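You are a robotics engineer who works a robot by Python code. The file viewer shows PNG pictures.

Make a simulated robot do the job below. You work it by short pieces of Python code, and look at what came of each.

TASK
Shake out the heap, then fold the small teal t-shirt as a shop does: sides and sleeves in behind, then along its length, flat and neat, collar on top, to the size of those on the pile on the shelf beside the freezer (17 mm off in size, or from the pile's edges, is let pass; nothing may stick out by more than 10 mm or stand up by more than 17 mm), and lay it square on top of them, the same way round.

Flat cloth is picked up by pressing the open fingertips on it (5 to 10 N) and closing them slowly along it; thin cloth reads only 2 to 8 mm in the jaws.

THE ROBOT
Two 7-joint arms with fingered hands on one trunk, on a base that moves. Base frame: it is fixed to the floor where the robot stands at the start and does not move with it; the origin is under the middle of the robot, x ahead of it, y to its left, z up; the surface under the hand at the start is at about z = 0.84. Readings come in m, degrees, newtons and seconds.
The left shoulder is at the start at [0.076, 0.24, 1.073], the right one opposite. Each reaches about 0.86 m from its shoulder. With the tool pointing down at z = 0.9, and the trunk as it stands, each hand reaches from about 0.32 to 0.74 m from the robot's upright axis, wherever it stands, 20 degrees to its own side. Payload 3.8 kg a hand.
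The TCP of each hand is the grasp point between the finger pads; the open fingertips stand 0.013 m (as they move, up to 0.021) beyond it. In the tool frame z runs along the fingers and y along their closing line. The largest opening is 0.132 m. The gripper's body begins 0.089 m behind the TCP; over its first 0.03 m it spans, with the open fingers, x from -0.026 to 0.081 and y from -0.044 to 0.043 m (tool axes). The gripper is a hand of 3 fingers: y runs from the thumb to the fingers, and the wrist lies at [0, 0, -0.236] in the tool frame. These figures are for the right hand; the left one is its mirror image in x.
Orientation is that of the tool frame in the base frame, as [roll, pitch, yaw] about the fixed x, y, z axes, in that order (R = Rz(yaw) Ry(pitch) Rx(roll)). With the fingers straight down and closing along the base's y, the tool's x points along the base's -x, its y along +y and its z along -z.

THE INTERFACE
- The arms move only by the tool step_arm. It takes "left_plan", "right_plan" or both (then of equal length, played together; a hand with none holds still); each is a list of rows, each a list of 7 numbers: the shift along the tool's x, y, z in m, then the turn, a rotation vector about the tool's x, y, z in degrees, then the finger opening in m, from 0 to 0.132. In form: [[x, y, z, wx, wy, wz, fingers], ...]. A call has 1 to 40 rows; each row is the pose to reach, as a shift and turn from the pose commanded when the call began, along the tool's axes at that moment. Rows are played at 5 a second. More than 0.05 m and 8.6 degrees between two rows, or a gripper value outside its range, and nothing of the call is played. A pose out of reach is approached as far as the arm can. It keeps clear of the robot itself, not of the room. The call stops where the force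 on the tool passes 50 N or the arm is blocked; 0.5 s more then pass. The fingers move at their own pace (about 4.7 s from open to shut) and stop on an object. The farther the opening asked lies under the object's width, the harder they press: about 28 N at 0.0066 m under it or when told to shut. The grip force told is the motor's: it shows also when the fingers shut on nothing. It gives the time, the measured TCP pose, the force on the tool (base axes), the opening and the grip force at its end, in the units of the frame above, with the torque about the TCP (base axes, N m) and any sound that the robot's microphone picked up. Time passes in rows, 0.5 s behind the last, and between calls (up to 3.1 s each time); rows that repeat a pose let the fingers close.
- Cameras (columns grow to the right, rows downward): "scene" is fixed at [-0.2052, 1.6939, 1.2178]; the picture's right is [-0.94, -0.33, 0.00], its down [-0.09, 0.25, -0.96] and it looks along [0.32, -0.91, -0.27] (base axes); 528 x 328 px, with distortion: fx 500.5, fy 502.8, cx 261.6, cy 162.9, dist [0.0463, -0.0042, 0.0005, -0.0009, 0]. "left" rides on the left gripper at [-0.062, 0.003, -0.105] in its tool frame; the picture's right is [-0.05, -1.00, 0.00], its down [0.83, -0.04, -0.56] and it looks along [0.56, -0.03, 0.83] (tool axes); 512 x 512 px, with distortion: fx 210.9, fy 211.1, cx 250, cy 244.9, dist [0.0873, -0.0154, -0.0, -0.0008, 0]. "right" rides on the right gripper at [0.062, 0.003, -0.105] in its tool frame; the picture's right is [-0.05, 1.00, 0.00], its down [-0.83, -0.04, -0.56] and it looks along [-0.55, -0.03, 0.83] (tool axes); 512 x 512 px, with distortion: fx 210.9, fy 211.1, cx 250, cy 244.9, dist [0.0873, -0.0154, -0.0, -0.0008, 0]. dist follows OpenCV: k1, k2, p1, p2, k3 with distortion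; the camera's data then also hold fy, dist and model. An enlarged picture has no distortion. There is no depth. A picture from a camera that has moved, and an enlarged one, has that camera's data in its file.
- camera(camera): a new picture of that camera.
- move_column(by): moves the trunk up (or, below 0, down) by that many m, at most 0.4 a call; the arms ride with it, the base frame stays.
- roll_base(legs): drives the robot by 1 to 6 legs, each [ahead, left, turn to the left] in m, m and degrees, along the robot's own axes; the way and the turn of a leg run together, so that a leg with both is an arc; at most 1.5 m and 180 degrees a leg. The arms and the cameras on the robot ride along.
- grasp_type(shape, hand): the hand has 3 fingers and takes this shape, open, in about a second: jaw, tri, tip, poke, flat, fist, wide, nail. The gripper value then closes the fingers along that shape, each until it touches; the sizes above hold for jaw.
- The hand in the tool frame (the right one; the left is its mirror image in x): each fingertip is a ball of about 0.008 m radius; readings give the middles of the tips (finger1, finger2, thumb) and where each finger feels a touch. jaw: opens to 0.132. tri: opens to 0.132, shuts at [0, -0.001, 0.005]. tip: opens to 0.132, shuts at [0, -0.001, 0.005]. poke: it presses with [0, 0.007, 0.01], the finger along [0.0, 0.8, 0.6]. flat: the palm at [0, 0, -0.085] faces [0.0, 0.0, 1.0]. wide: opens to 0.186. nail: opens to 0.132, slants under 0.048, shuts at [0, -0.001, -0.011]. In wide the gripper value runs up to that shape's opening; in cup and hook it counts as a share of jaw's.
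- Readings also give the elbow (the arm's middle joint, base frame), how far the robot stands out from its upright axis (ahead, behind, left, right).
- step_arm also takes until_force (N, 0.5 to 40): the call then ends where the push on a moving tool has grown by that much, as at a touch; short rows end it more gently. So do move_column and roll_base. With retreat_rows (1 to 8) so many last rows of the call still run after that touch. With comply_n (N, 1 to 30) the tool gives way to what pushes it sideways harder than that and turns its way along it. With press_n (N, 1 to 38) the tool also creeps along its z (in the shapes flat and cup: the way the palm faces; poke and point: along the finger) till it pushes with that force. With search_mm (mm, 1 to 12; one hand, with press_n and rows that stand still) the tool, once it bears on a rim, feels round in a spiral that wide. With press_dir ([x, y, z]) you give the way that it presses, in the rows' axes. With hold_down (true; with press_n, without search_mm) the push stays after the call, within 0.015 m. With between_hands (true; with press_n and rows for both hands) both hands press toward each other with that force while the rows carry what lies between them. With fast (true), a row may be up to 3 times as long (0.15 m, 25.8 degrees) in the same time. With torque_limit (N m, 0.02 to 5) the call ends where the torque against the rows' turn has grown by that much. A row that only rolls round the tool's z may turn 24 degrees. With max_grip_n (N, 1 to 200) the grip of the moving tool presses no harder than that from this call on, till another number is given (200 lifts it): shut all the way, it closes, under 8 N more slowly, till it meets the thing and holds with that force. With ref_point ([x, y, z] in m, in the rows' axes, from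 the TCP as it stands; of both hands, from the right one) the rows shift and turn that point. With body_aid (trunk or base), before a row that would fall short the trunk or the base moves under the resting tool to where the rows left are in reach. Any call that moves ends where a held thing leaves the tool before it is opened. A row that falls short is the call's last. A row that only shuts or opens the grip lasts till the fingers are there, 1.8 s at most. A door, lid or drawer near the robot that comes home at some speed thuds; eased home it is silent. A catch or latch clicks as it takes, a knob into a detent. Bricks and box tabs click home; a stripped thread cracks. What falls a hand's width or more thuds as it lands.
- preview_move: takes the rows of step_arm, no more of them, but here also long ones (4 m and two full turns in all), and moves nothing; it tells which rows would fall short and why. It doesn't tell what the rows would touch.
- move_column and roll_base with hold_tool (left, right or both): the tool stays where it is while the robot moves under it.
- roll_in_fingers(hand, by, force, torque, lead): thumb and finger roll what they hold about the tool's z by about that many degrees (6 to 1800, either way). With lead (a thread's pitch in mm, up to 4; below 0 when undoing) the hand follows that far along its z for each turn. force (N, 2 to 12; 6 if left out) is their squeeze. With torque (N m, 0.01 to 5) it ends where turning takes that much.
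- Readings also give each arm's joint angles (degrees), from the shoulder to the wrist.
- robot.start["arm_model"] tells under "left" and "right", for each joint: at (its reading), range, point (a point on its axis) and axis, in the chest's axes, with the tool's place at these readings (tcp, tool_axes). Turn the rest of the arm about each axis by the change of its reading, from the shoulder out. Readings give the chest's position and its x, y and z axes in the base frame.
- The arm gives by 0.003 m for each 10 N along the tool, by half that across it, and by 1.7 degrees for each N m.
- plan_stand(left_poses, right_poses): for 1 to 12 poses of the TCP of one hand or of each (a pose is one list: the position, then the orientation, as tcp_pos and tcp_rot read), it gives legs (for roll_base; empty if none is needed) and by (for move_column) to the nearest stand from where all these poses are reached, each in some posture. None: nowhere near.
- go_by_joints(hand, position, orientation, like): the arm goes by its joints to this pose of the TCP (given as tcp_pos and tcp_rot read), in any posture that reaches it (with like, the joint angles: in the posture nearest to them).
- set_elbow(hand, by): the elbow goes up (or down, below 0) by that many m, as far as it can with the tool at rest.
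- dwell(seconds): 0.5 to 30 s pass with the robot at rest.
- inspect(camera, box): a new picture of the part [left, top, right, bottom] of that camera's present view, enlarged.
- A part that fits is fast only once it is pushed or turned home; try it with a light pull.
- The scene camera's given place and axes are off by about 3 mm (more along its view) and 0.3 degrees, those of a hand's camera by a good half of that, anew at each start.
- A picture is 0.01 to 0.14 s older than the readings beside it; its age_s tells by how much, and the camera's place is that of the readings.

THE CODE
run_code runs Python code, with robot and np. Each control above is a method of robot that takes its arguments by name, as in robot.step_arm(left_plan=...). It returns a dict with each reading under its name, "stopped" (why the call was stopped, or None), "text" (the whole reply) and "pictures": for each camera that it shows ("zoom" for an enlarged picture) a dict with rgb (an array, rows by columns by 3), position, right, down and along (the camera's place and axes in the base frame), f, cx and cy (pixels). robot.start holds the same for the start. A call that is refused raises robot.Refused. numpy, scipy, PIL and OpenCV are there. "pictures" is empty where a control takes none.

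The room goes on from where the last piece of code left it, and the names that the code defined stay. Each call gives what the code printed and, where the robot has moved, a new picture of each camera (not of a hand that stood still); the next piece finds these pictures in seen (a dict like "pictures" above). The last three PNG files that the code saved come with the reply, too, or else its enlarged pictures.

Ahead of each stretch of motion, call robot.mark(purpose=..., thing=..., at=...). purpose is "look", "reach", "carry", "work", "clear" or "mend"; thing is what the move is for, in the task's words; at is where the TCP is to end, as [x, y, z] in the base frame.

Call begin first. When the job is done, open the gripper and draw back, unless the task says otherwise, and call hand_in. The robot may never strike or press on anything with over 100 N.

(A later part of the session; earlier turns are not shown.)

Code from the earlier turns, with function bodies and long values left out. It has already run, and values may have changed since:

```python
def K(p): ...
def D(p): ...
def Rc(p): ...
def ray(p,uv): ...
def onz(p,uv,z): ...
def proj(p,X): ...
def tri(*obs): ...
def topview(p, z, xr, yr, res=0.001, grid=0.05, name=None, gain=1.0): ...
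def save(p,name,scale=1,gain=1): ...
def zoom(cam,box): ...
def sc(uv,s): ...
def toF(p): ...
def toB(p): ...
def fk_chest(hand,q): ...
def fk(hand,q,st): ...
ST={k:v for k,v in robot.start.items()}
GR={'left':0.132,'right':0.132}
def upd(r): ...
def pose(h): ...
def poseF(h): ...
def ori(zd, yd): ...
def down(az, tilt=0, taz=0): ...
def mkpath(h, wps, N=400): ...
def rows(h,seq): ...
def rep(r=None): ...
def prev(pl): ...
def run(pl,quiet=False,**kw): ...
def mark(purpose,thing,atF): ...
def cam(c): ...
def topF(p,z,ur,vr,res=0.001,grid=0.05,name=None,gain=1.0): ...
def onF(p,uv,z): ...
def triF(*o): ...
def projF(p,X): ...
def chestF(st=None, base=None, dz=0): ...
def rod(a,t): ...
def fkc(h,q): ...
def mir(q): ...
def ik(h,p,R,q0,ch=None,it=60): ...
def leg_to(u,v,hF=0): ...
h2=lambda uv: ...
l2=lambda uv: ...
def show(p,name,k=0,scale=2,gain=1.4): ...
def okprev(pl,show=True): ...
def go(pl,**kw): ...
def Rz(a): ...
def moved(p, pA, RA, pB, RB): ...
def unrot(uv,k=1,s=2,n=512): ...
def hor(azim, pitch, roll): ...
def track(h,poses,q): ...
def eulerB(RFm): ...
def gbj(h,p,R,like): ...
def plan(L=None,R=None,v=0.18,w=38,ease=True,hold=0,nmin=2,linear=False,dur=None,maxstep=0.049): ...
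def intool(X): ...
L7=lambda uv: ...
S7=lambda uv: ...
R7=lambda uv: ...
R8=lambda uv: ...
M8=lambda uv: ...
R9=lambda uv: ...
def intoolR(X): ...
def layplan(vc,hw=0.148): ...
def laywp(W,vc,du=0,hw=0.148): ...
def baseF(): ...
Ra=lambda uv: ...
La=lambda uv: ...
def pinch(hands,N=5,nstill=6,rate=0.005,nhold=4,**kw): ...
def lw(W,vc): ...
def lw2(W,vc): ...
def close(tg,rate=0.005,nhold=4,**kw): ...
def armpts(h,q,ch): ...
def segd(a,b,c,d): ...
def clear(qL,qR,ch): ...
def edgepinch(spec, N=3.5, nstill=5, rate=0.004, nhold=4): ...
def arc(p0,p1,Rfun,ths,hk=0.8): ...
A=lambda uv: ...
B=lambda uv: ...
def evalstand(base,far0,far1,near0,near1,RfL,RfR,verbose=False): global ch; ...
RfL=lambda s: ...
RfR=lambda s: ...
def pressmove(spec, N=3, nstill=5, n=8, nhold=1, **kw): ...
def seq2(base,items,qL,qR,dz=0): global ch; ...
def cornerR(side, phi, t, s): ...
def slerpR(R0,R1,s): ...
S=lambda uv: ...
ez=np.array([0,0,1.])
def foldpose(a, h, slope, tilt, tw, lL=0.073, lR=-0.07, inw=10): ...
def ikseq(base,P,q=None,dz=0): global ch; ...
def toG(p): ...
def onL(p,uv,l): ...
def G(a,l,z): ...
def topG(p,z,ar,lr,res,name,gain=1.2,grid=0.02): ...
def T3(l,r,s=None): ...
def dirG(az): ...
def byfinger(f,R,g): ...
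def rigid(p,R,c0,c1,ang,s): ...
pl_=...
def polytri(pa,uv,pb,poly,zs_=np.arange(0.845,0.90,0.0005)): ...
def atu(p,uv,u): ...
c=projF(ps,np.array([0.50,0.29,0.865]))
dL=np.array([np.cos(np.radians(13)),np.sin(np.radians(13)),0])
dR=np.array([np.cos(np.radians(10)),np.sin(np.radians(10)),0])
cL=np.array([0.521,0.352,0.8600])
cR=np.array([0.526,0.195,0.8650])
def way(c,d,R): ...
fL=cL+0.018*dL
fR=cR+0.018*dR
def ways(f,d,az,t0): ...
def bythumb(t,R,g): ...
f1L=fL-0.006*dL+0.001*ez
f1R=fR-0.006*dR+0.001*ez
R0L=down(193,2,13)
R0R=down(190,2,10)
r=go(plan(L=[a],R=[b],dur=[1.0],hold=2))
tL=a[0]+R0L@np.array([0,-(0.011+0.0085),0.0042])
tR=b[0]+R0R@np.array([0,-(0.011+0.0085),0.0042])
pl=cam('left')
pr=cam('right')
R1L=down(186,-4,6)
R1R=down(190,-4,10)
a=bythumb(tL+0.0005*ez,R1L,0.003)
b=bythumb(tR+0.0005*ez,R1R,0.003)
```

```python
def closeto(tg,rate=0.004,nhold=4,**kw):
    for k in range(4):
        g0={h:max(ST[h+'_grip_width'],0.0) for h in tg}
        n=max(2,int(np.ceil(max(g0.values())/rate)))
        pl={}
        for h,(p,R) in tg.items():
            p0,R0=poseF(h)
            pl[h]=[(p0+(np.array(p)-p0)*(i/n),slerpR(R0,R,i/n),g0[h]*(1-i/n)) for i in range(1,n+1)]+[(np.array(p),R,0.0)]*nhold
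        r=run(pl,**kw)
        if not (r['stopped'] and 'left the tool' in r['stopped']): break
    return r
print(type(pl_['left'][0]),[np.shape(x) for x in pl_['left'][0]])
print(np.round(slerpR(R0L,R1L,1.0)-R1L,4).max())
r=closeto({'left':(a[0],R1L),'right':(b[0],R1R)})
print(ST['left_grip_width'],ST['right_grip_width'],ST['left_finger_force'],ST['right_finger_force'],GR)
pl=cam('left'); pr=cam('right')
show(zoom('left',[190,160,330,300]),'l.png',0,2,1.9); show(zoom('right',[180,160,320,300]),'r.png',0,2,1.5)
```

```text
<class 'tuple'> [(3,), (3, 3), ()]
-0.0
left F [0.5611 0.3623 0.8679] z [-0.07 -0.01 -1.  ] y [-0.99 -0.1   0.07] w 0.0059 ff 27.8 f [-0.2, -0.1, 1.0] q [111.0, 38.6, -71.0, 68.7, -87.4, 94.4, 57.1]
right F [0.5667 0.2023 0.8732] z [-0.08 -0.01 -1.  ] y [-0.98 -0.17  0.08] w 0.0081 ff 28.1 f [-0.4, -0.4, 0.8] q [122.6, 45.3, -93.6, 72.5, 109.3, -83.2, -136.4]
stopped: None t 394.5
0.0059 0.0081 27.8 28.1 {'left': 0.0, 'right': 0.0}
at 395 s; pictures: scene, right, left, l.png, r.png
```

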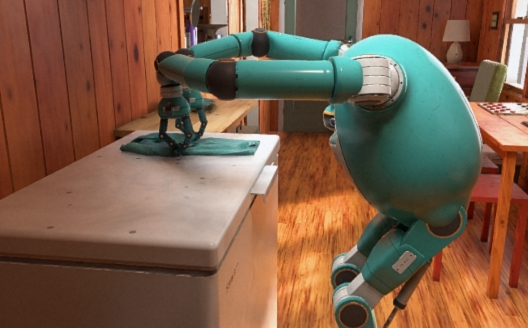

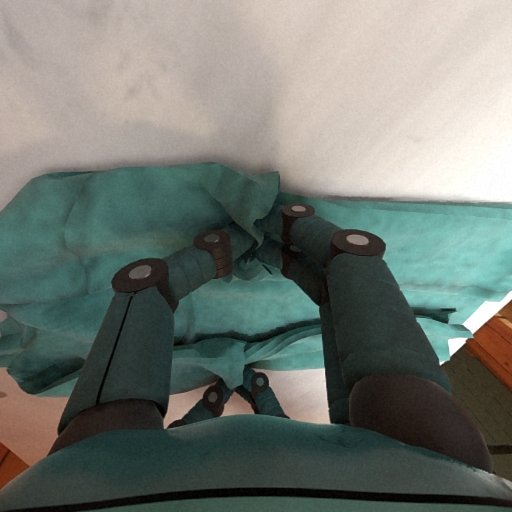

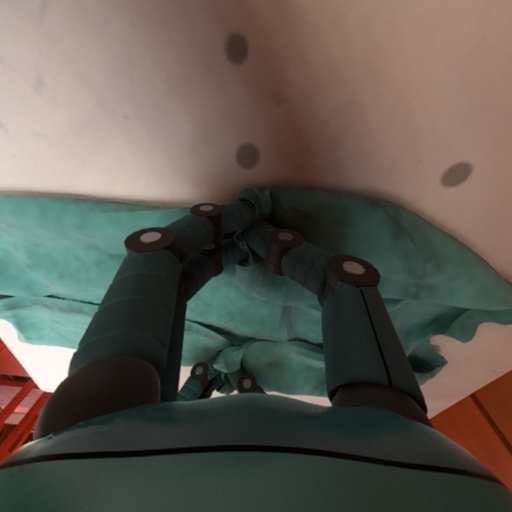

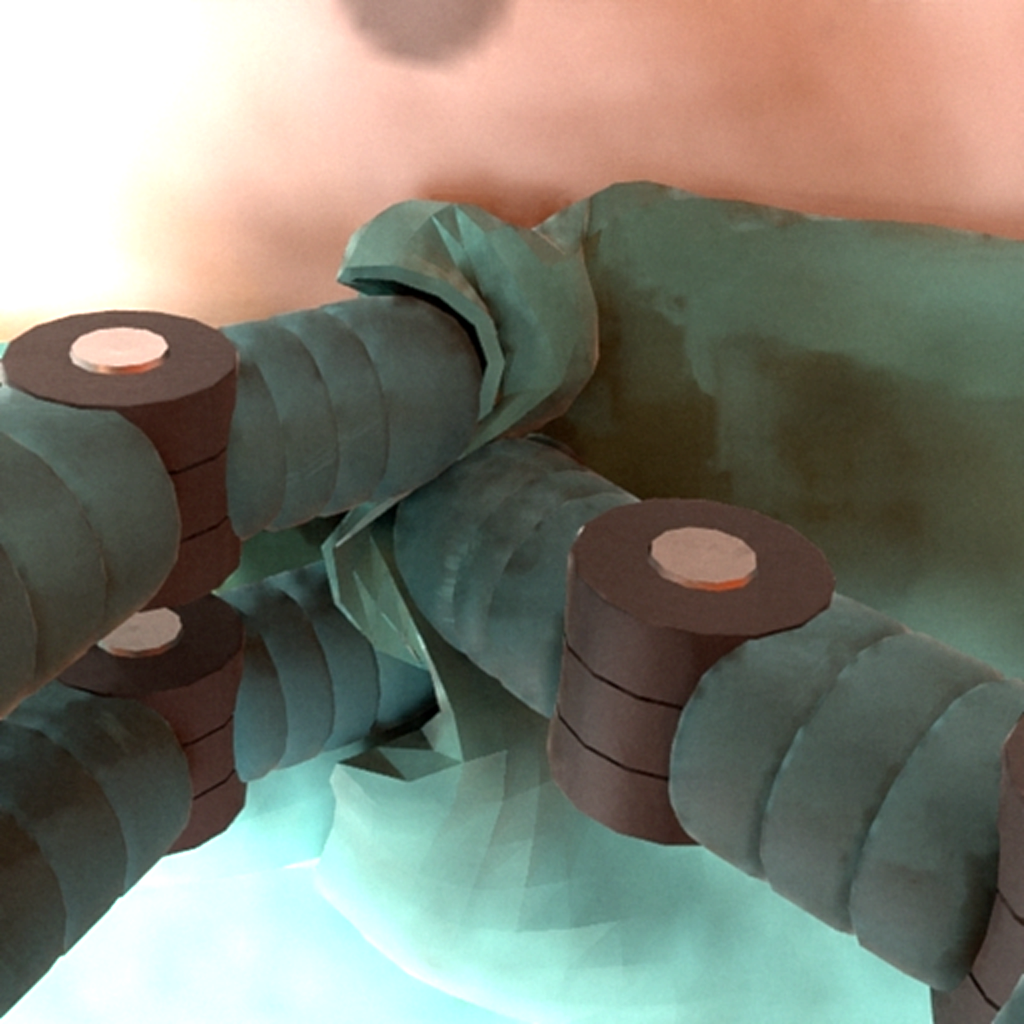

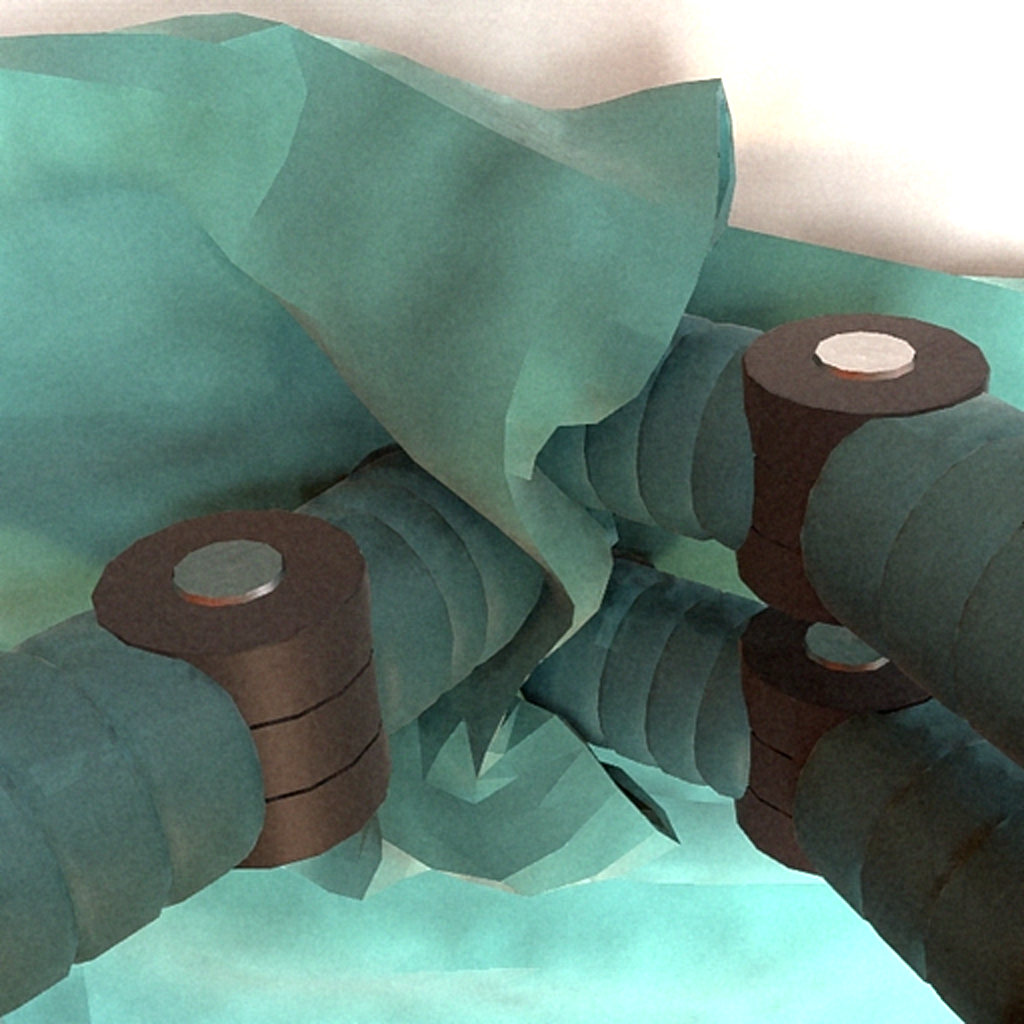

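```python
mark('work','sleeves of the teal t-shirt',(0.58,0.38,0.915))
r=go(plan(L=[((0.565,0.366,0.888),down(195,4,10),0.0),((0.578,0.378,0.912),down(208,10,10),0.0)],
          R=[((0.570,0.199,0.893),down(183,4,0),0.0),((0.582,0.187,0.917),down(165,10,-10),0.0)],v=0.06,hold=1))
pl=cam('left'); pr=cam('right')
show(pl,'l.png',0,2,1.7); show(pr,'r.png',0,2,1.4)
ps=cam('scene');c=projF(ps,np.array([0.55,0.29,0.875]))
show(zoom('scene',[int(c[0]-80),int(c[1]-50),int(c[0]+80),int(c[1]+50)]),'zs.png',0,2,1.4)
```

```text
left F [0.5785 0.3786 0.912 ] z [ 0.17  0.03 -0.99] y [-0.87 -0.47 -0.16] w 0.0056 ff 27.8 f [0.3, -0.2, 0.8] q [114.3, 45.4, -70.8, 81.1, -95.0, 91.2, 85.4]
right F [0.5821 0.1866 0.9167] z [ 0.18 -0.03 -0.98] y [-0.95  0.26 -0.18] w 0.0078 ff 27.5 f [0.4, -0.8, 0.1] q [129.9, 53.0, -96.8, 86.6, 100.2, -76.3, -102.4]
stopped: None t 396.5
at 397 s; pictures: scene, right, left, l.png, r.png, zs.png
```

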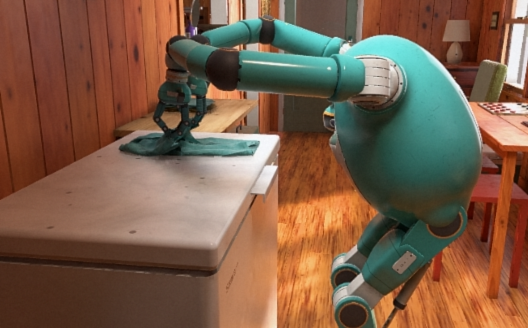

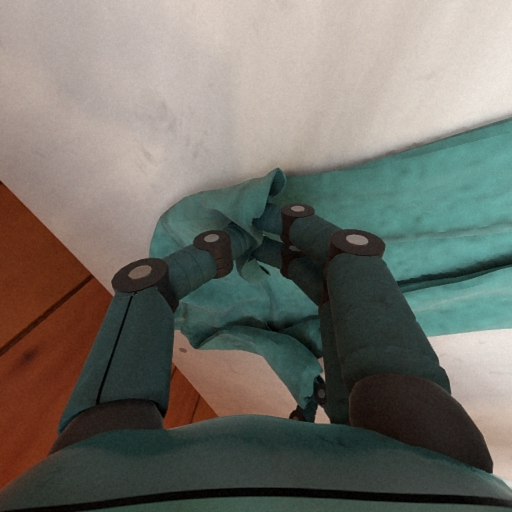

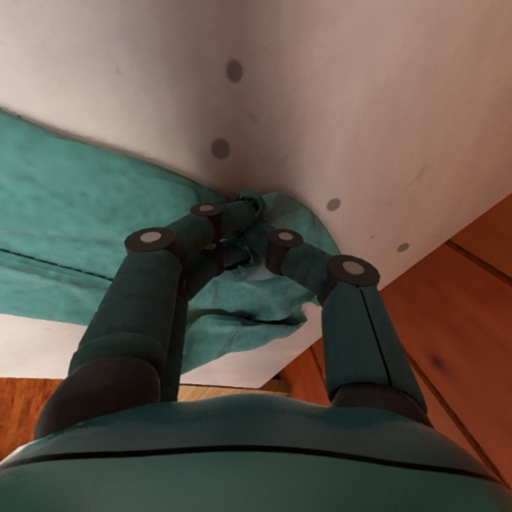

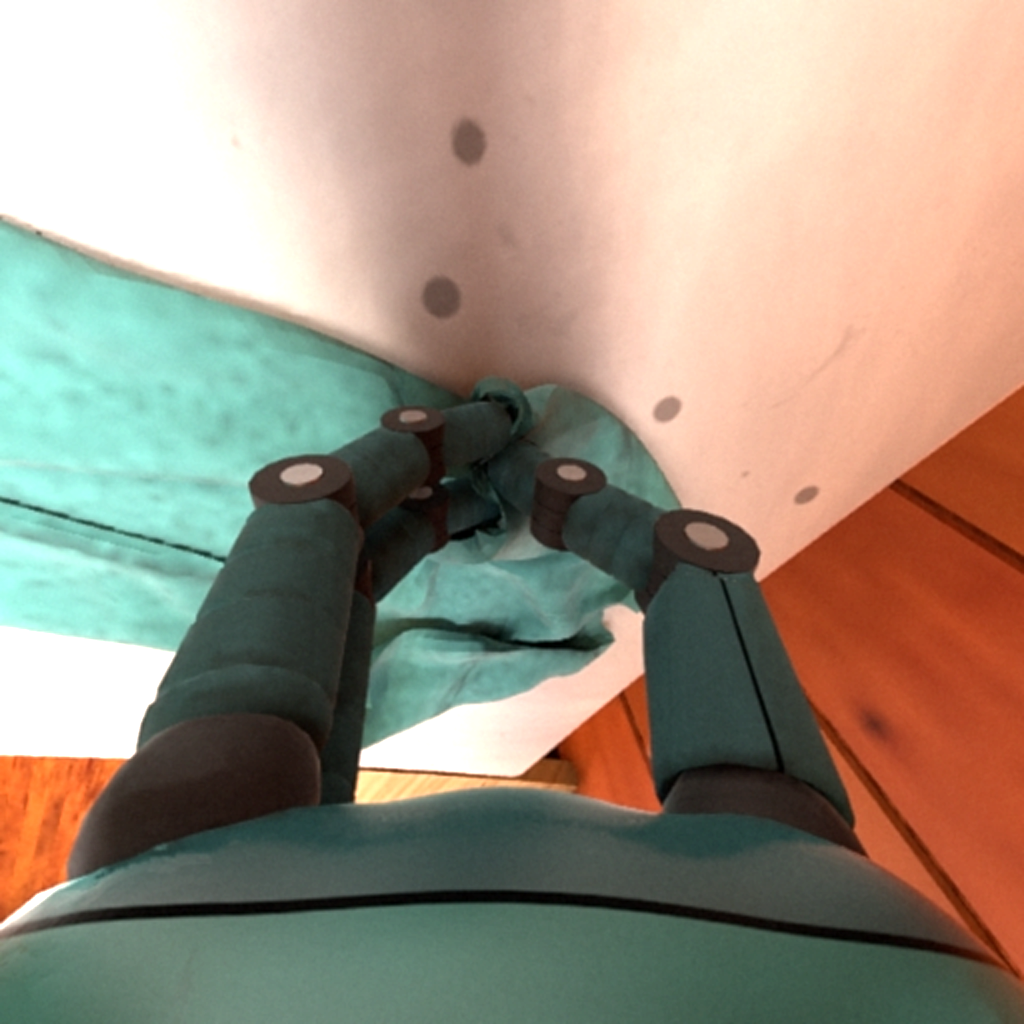

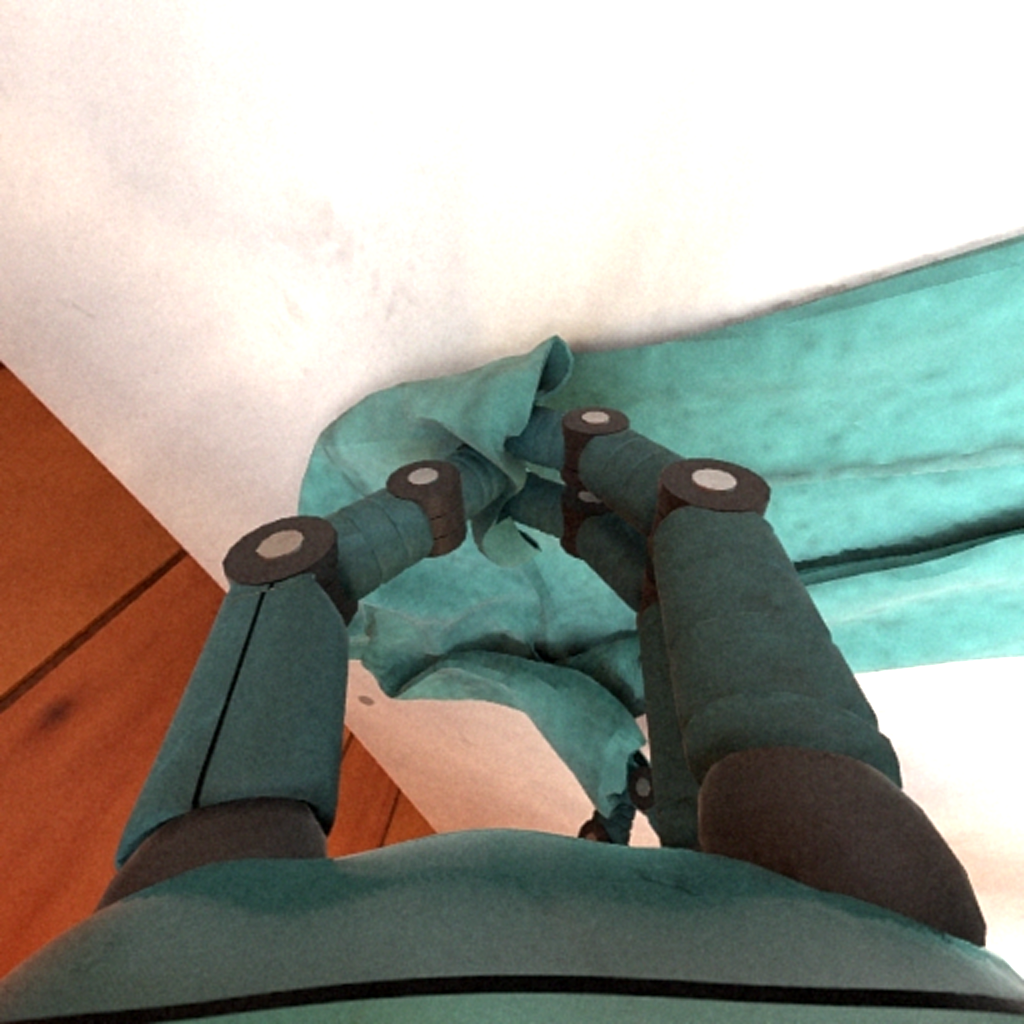

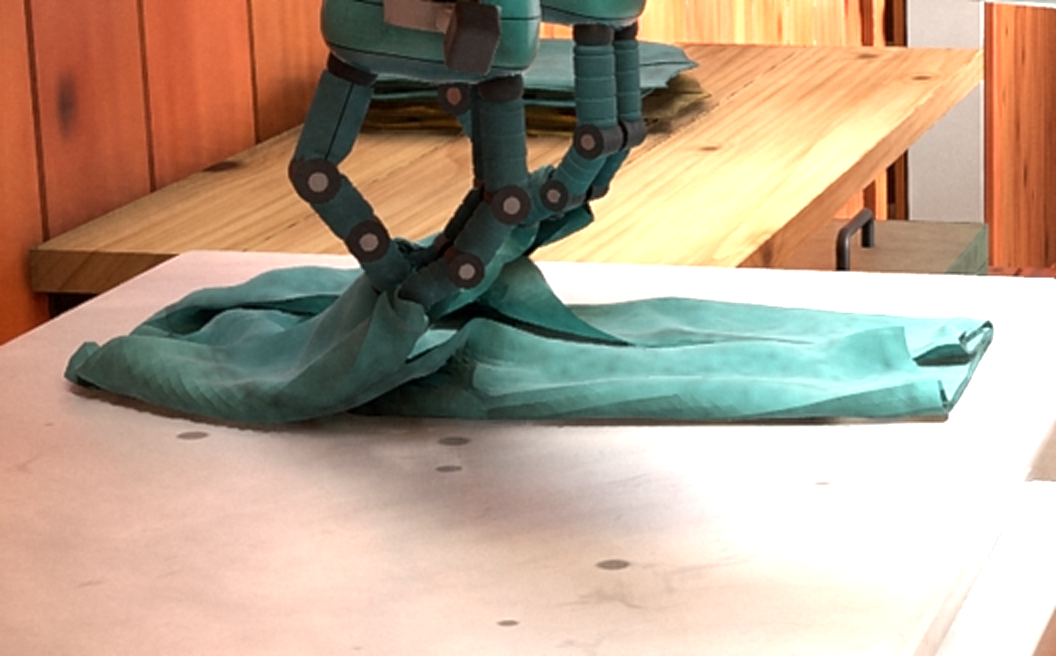

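```python
mark('work','sleeves of the teal t-shirt',(0.645,0.445,0.925))
r=go(plan(L=[((0.620,0.402,0.942),down(242,18,-15),0.0),((0.645,0.445,0.922),down(275,25,-45),0.0)],
          R=[((0.622,0.152,0.947),down(122,18,15),0.0),((0.645,0.100,0.927),down(85,25,45),0.0)],v=0.07,w=28,hold=1))
pl=cam('left'); pr=cam('right')
show(pl,'l.png',0,2,1.7); show(pr,'r.png',0,2,1.4)
ps=cam('scene');c=projF(ps,np.array([0.55,0.29,0.875]))
show(zoom('scene',[int(c[0]-90),int(c[1]-56),int(c[0]+90),int(c[1]+56)]),'zs.png',0,2,1.4)
```

```text
left F [0.6451 0.4453 0.9225] z [ 0.3  -0.3  -0.91] y [ 0.04 -0.95  0.32] w 0.0052 ff 28.2 f [-0.7, -0.5, 0.9] q [103.2, 55.9, -59.0, 75.1, -90.6, 75.2, 133.4]
right F [0.6451 0.0995 0.9266] z [ 0.3   0.3  -0.91] y [0.04 0.95 0.32] w 0.0074 ff 27.9 f [0.4, -0.4, 0.0] q [121.4, 70.4, -93.2, 84.1, 107.7, -57.9, -44.6]
stopped: None t 400.4
at 401 s; pictures: scene, right, left, l.png, r.png, zs.png
```

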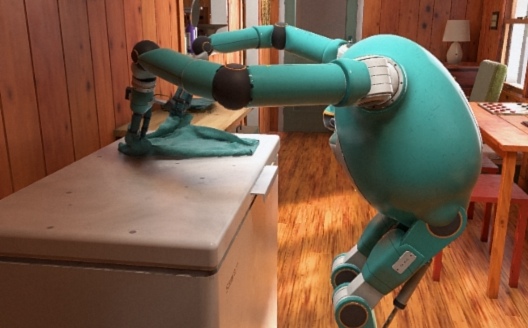

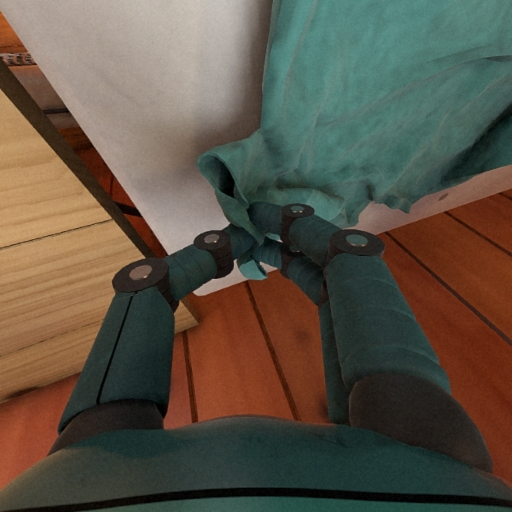

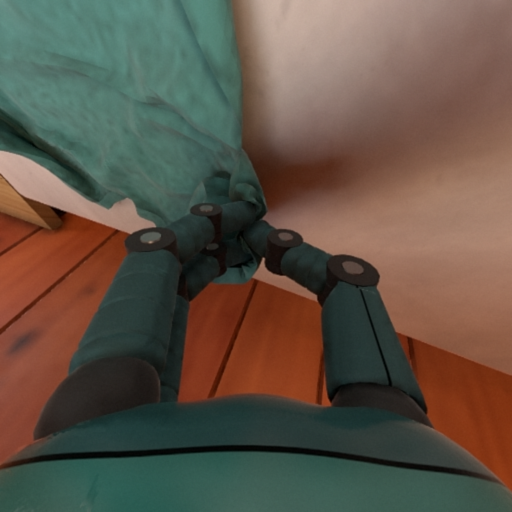

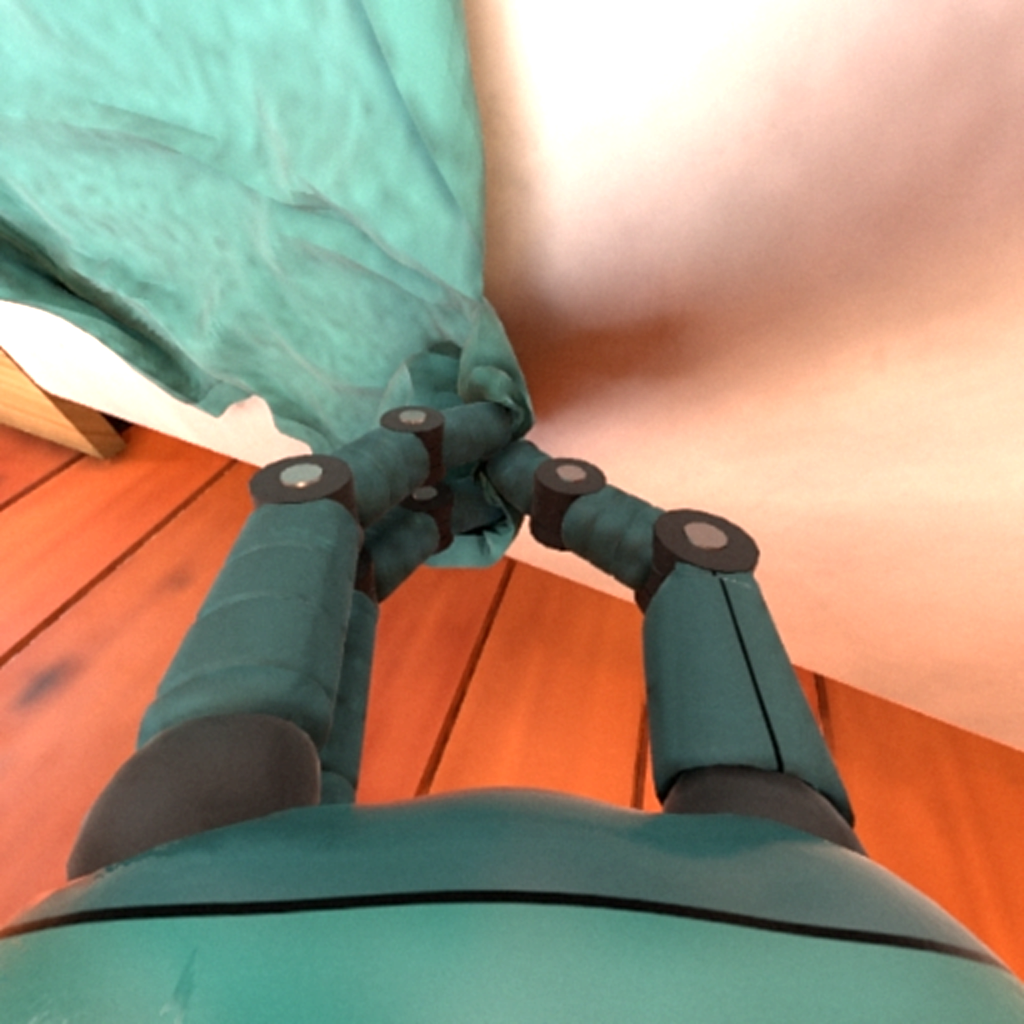

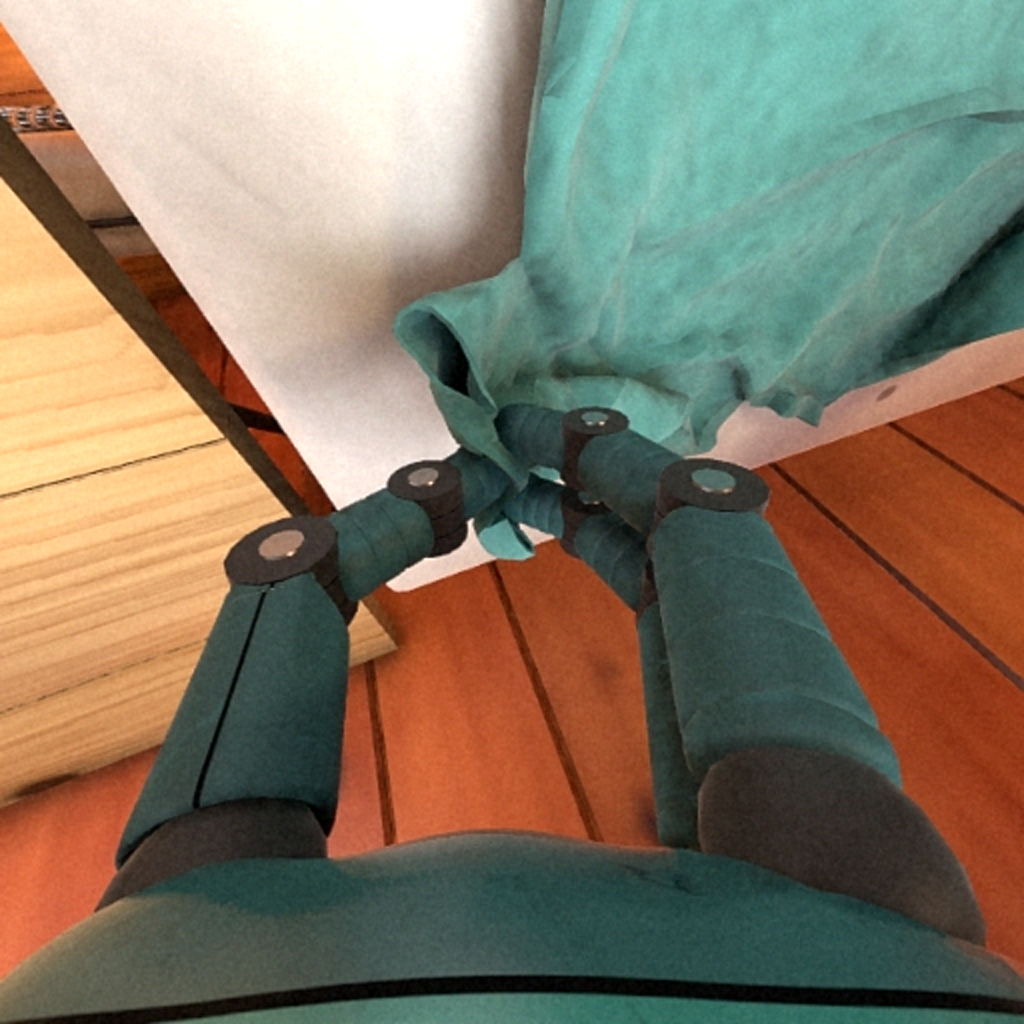

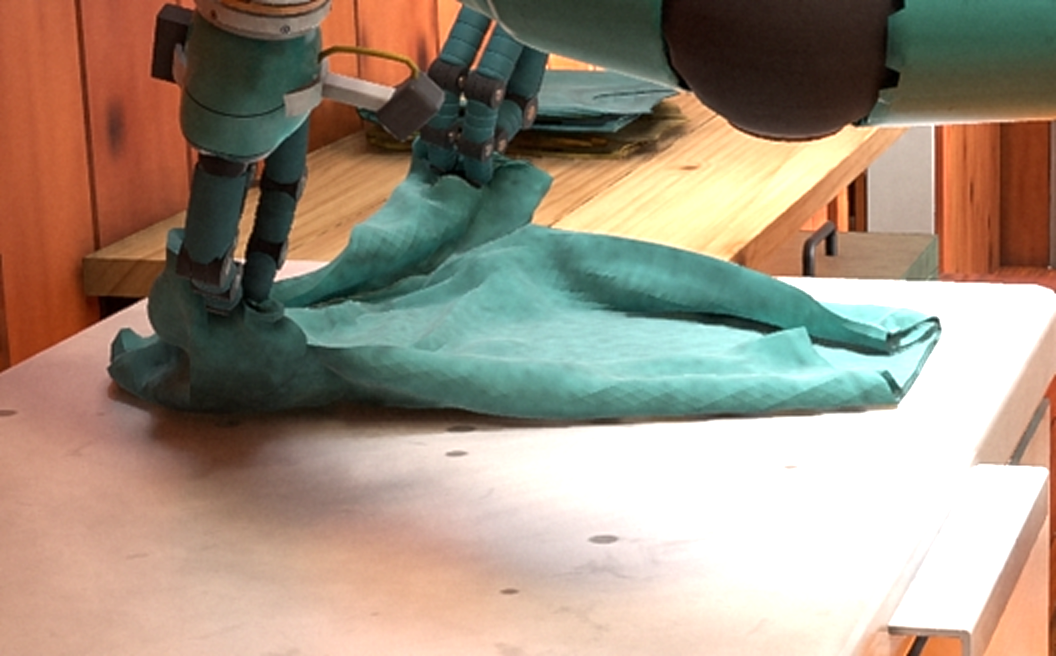

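```python
topF(pl,0.856,(0.40,0.85),(0.05,0.52),name='tl.png',gain=1.3,res=0.0006)
topF(pr,0.860,(0.40,0.85),(0.05,0.52),name='tr.png',gain=1.2,res=0.0006)
show(zoom('right',[230,90,512,290]),'r.png',0,2,1.5)
```

```text
at 401 s; pictures: tl.png, tr.png, r.png
```

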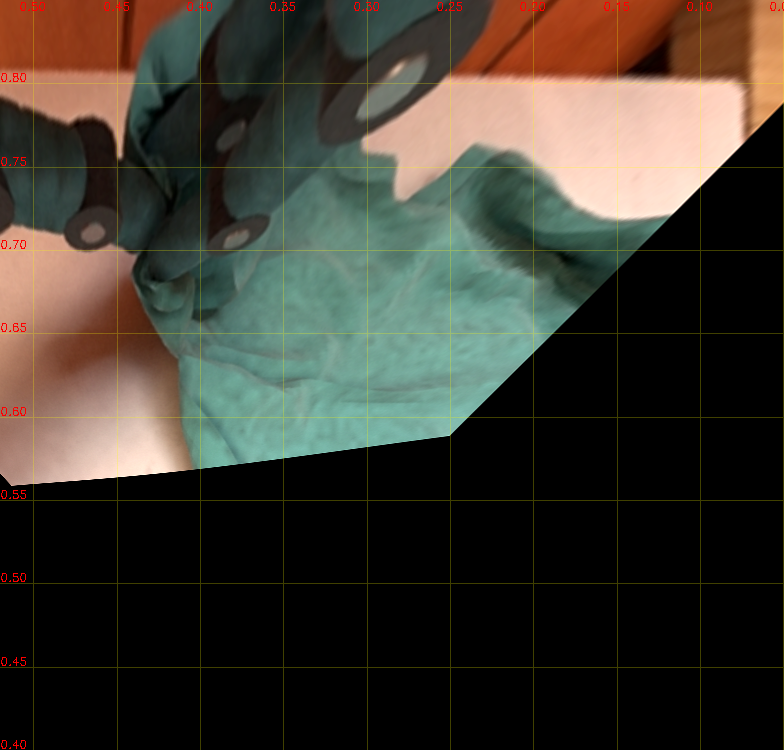

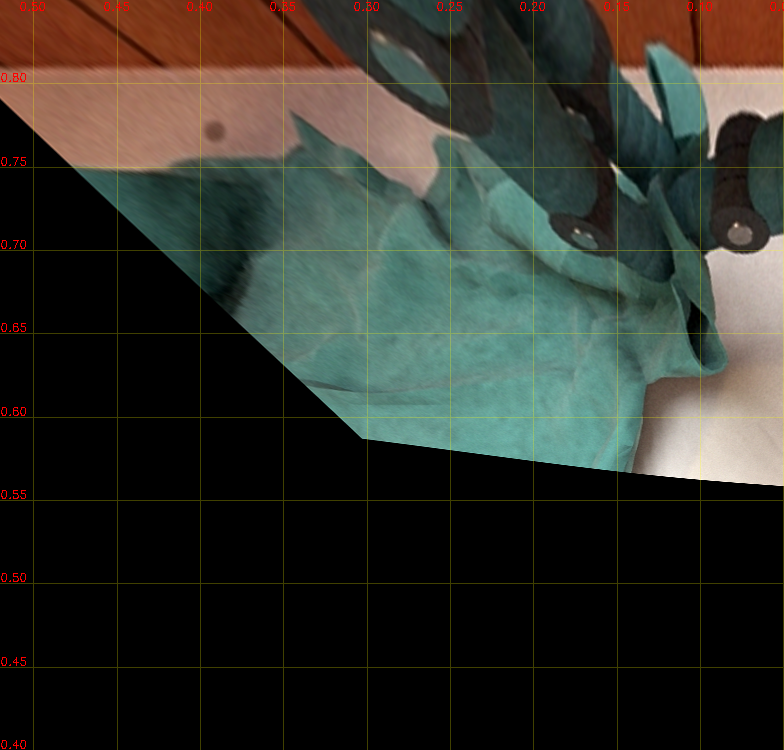

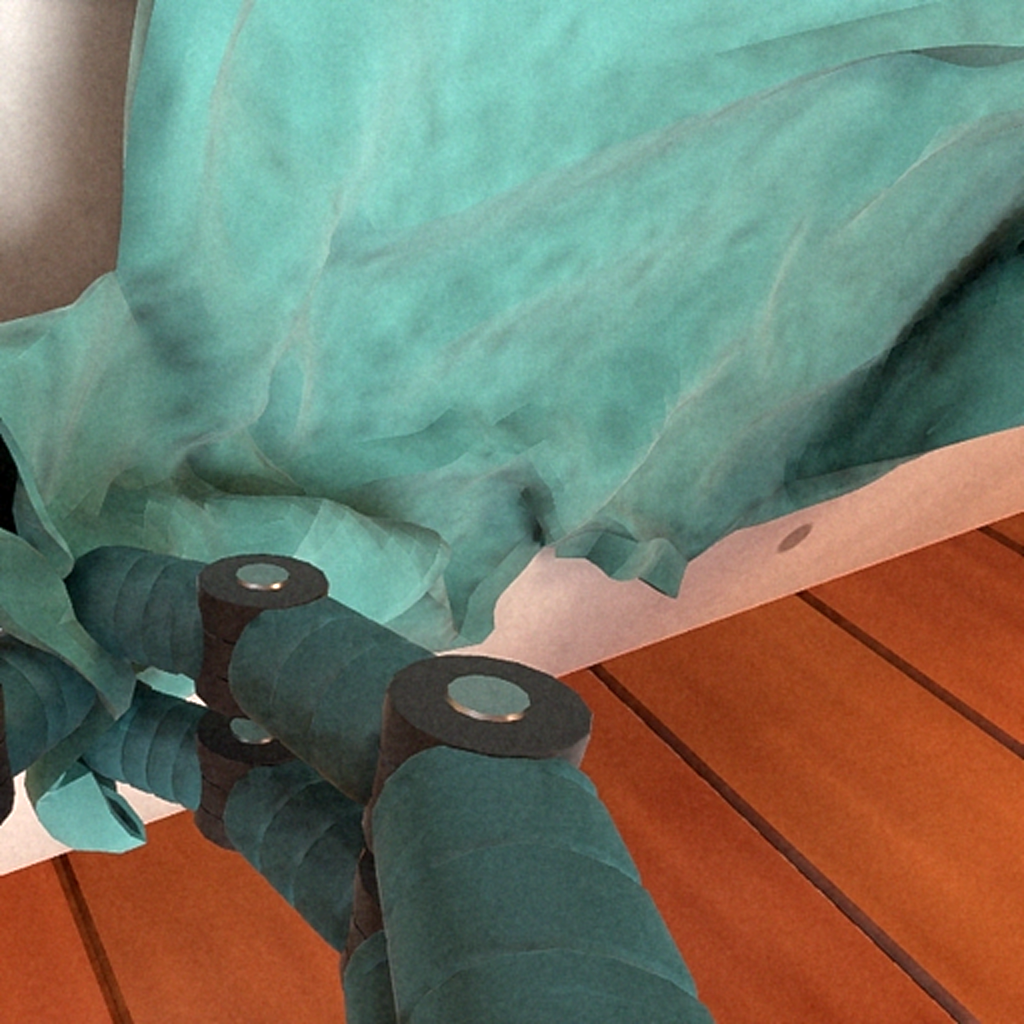

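```python
mark('work','sleeves of the teal t-shirt',(0.648,0.482,0.885))
pl_=plan(L=[((0.648,0.484,0.886),down(297,30,-63),0.0)],R=[((0.648,0.082,0.890),down(63,30,63),0.0)],v=0.03,w=15,hold=1)
r=go(pl_,until_force=4)
pl=cam('left'); pr=cam('right')
topF(pl,0.853,(0.50,0.85),(0.05,0.52),name='tl.png',gain=1.3,res=0.0006)
topF(pr,0.858,(0.50,0.85),(0.05,0.52),name='tr.png',gain=1.2,res=0.0006)
show(zoom('scene',[int(c[0]-100),int(c[1]-56),int(c[0]+80),int(c[1]+56)]),'zs.png',0,2,1.4)
```

```text
left F [0.6479 0.4834 0.8859] z [ 0.23 -0.45 -0.86] y [ 0.39 -0.77  0.5 ] w 0.0044 ff 28.0 f [-0.4, -0.3, 1.2] q [96.1, 57.5, -54.4, 66.8, -80.4, 73.1, 141.2]
right F [0.6477 0.083  0.8907] z [ 0.23  0.45 -0.86] y [0.4  0.77 0.5 ] w 0.007 ff 28.0 f [0.1, -0.5, 0.3] q [114.4, 71.7, -92.1, 77.7, 122.3, -54.2, -38.1]
stopped: None t 403.6
at 404 s; pictures: scene, right, left, tl.png, tr.png, zs.png
```

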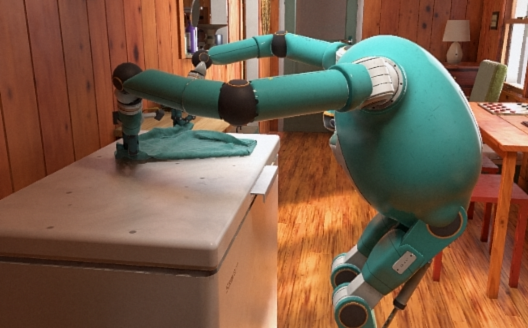

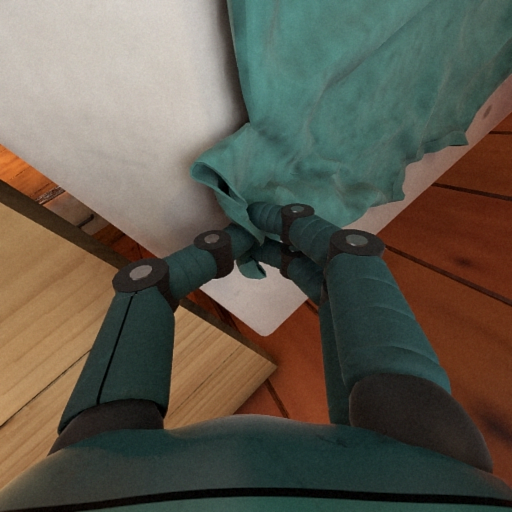

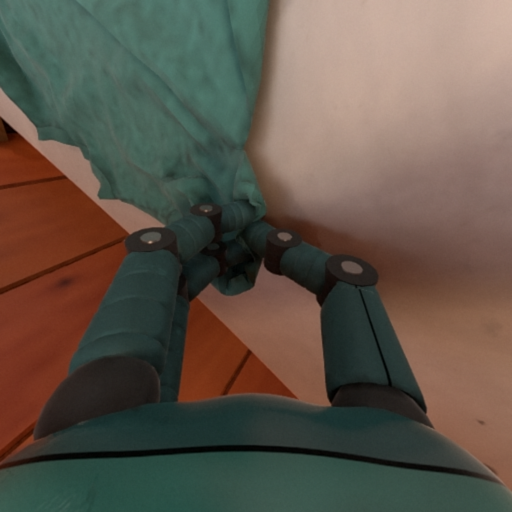

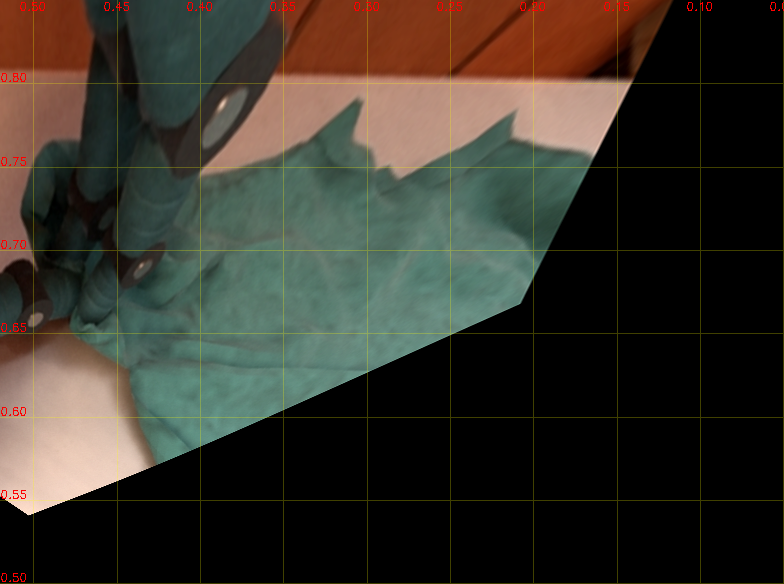

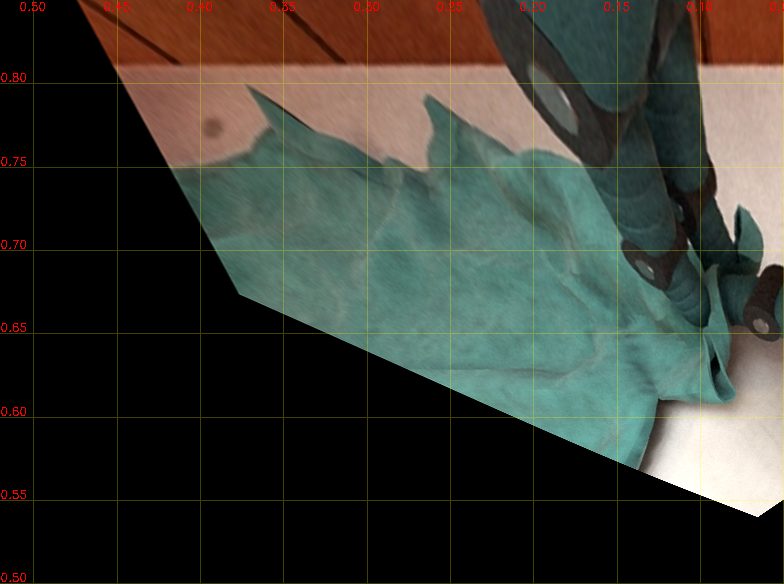

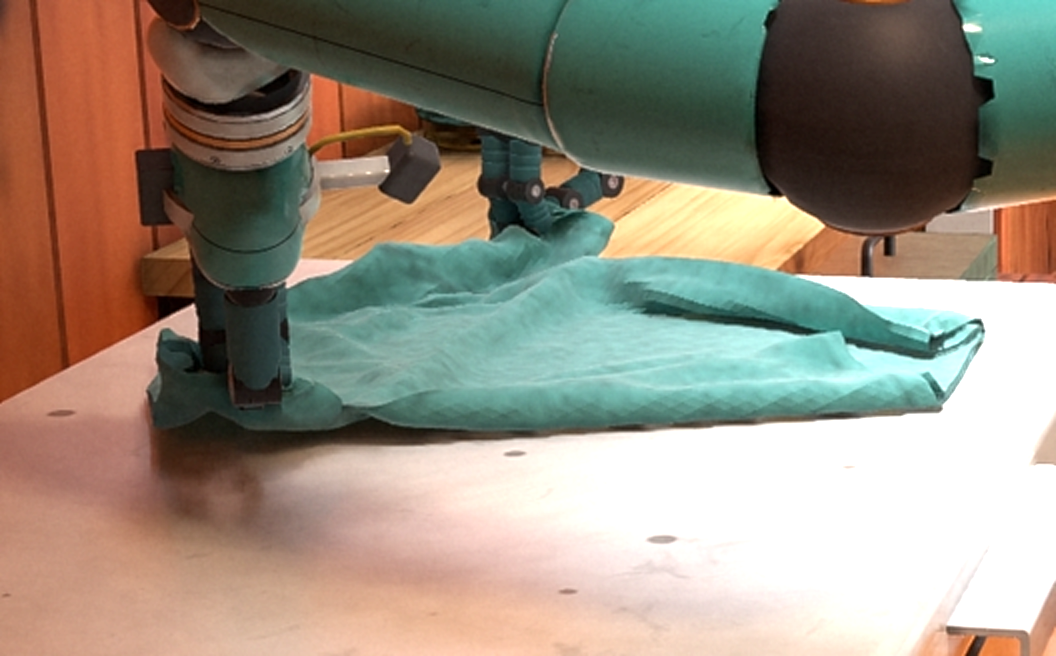

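```python
mark('work','right sleeve of the teal t-shirt',(0.648,0.292,0.884))
W=[((0.648,0.115,0.935),down(72,28,48),0.0),
   ((0.648,0.175,0.966),down(86,25,15),0.0),
   ((0.648,0.240,0.952),down(100,24,-8),0.0),
   ((0.648,0.280,0.912),down(111,24,-22),0.0),
   ((0.648,0.292,0.886),down(116,24,-28),0.0)]
r=go(plan(R=W,v=0.08,w=25,hold=1))
pl=cam('left'); pr=cam('right')
topF(pl,0.858,(0.50,0.85),(0.05,0.52),name='tl.png',gain=1.3,res=0.0006)
show(pr,'r.png',0,2,1.5)
show(zoom('scene',[int(c[0]-100),int(c[1]-56),int(c[0]+80),int(c[1]+56)]),'zs.png',0,2,1.4)
```

```text
left F [0.648  0.4835 0.886 ] z [ 0.23 -0.45 -0.86] y [ 0.39 -0.77  0.5 ] w 0.0044 ff 28.4 f [-0.8, -0.3, 1.3] q [96.0, 57.4, -54.5, 66.7, -80.5, 73.0, 141.1]
right F [0.6467 0.2918 0.8841] z [ 0.36 -0.19 -0.91] y [-0.38  0.86 -0.33] w 0.007 ff 28.0 f [0.4, -0.3, 0.2] q [130.7, 24.7, -104.9, 58.5, 94.0, -74.6, -51.9]
stopped: None t 408.1
at 408 s; pictures: scene, right, tl.png, r.png, zs.png
```

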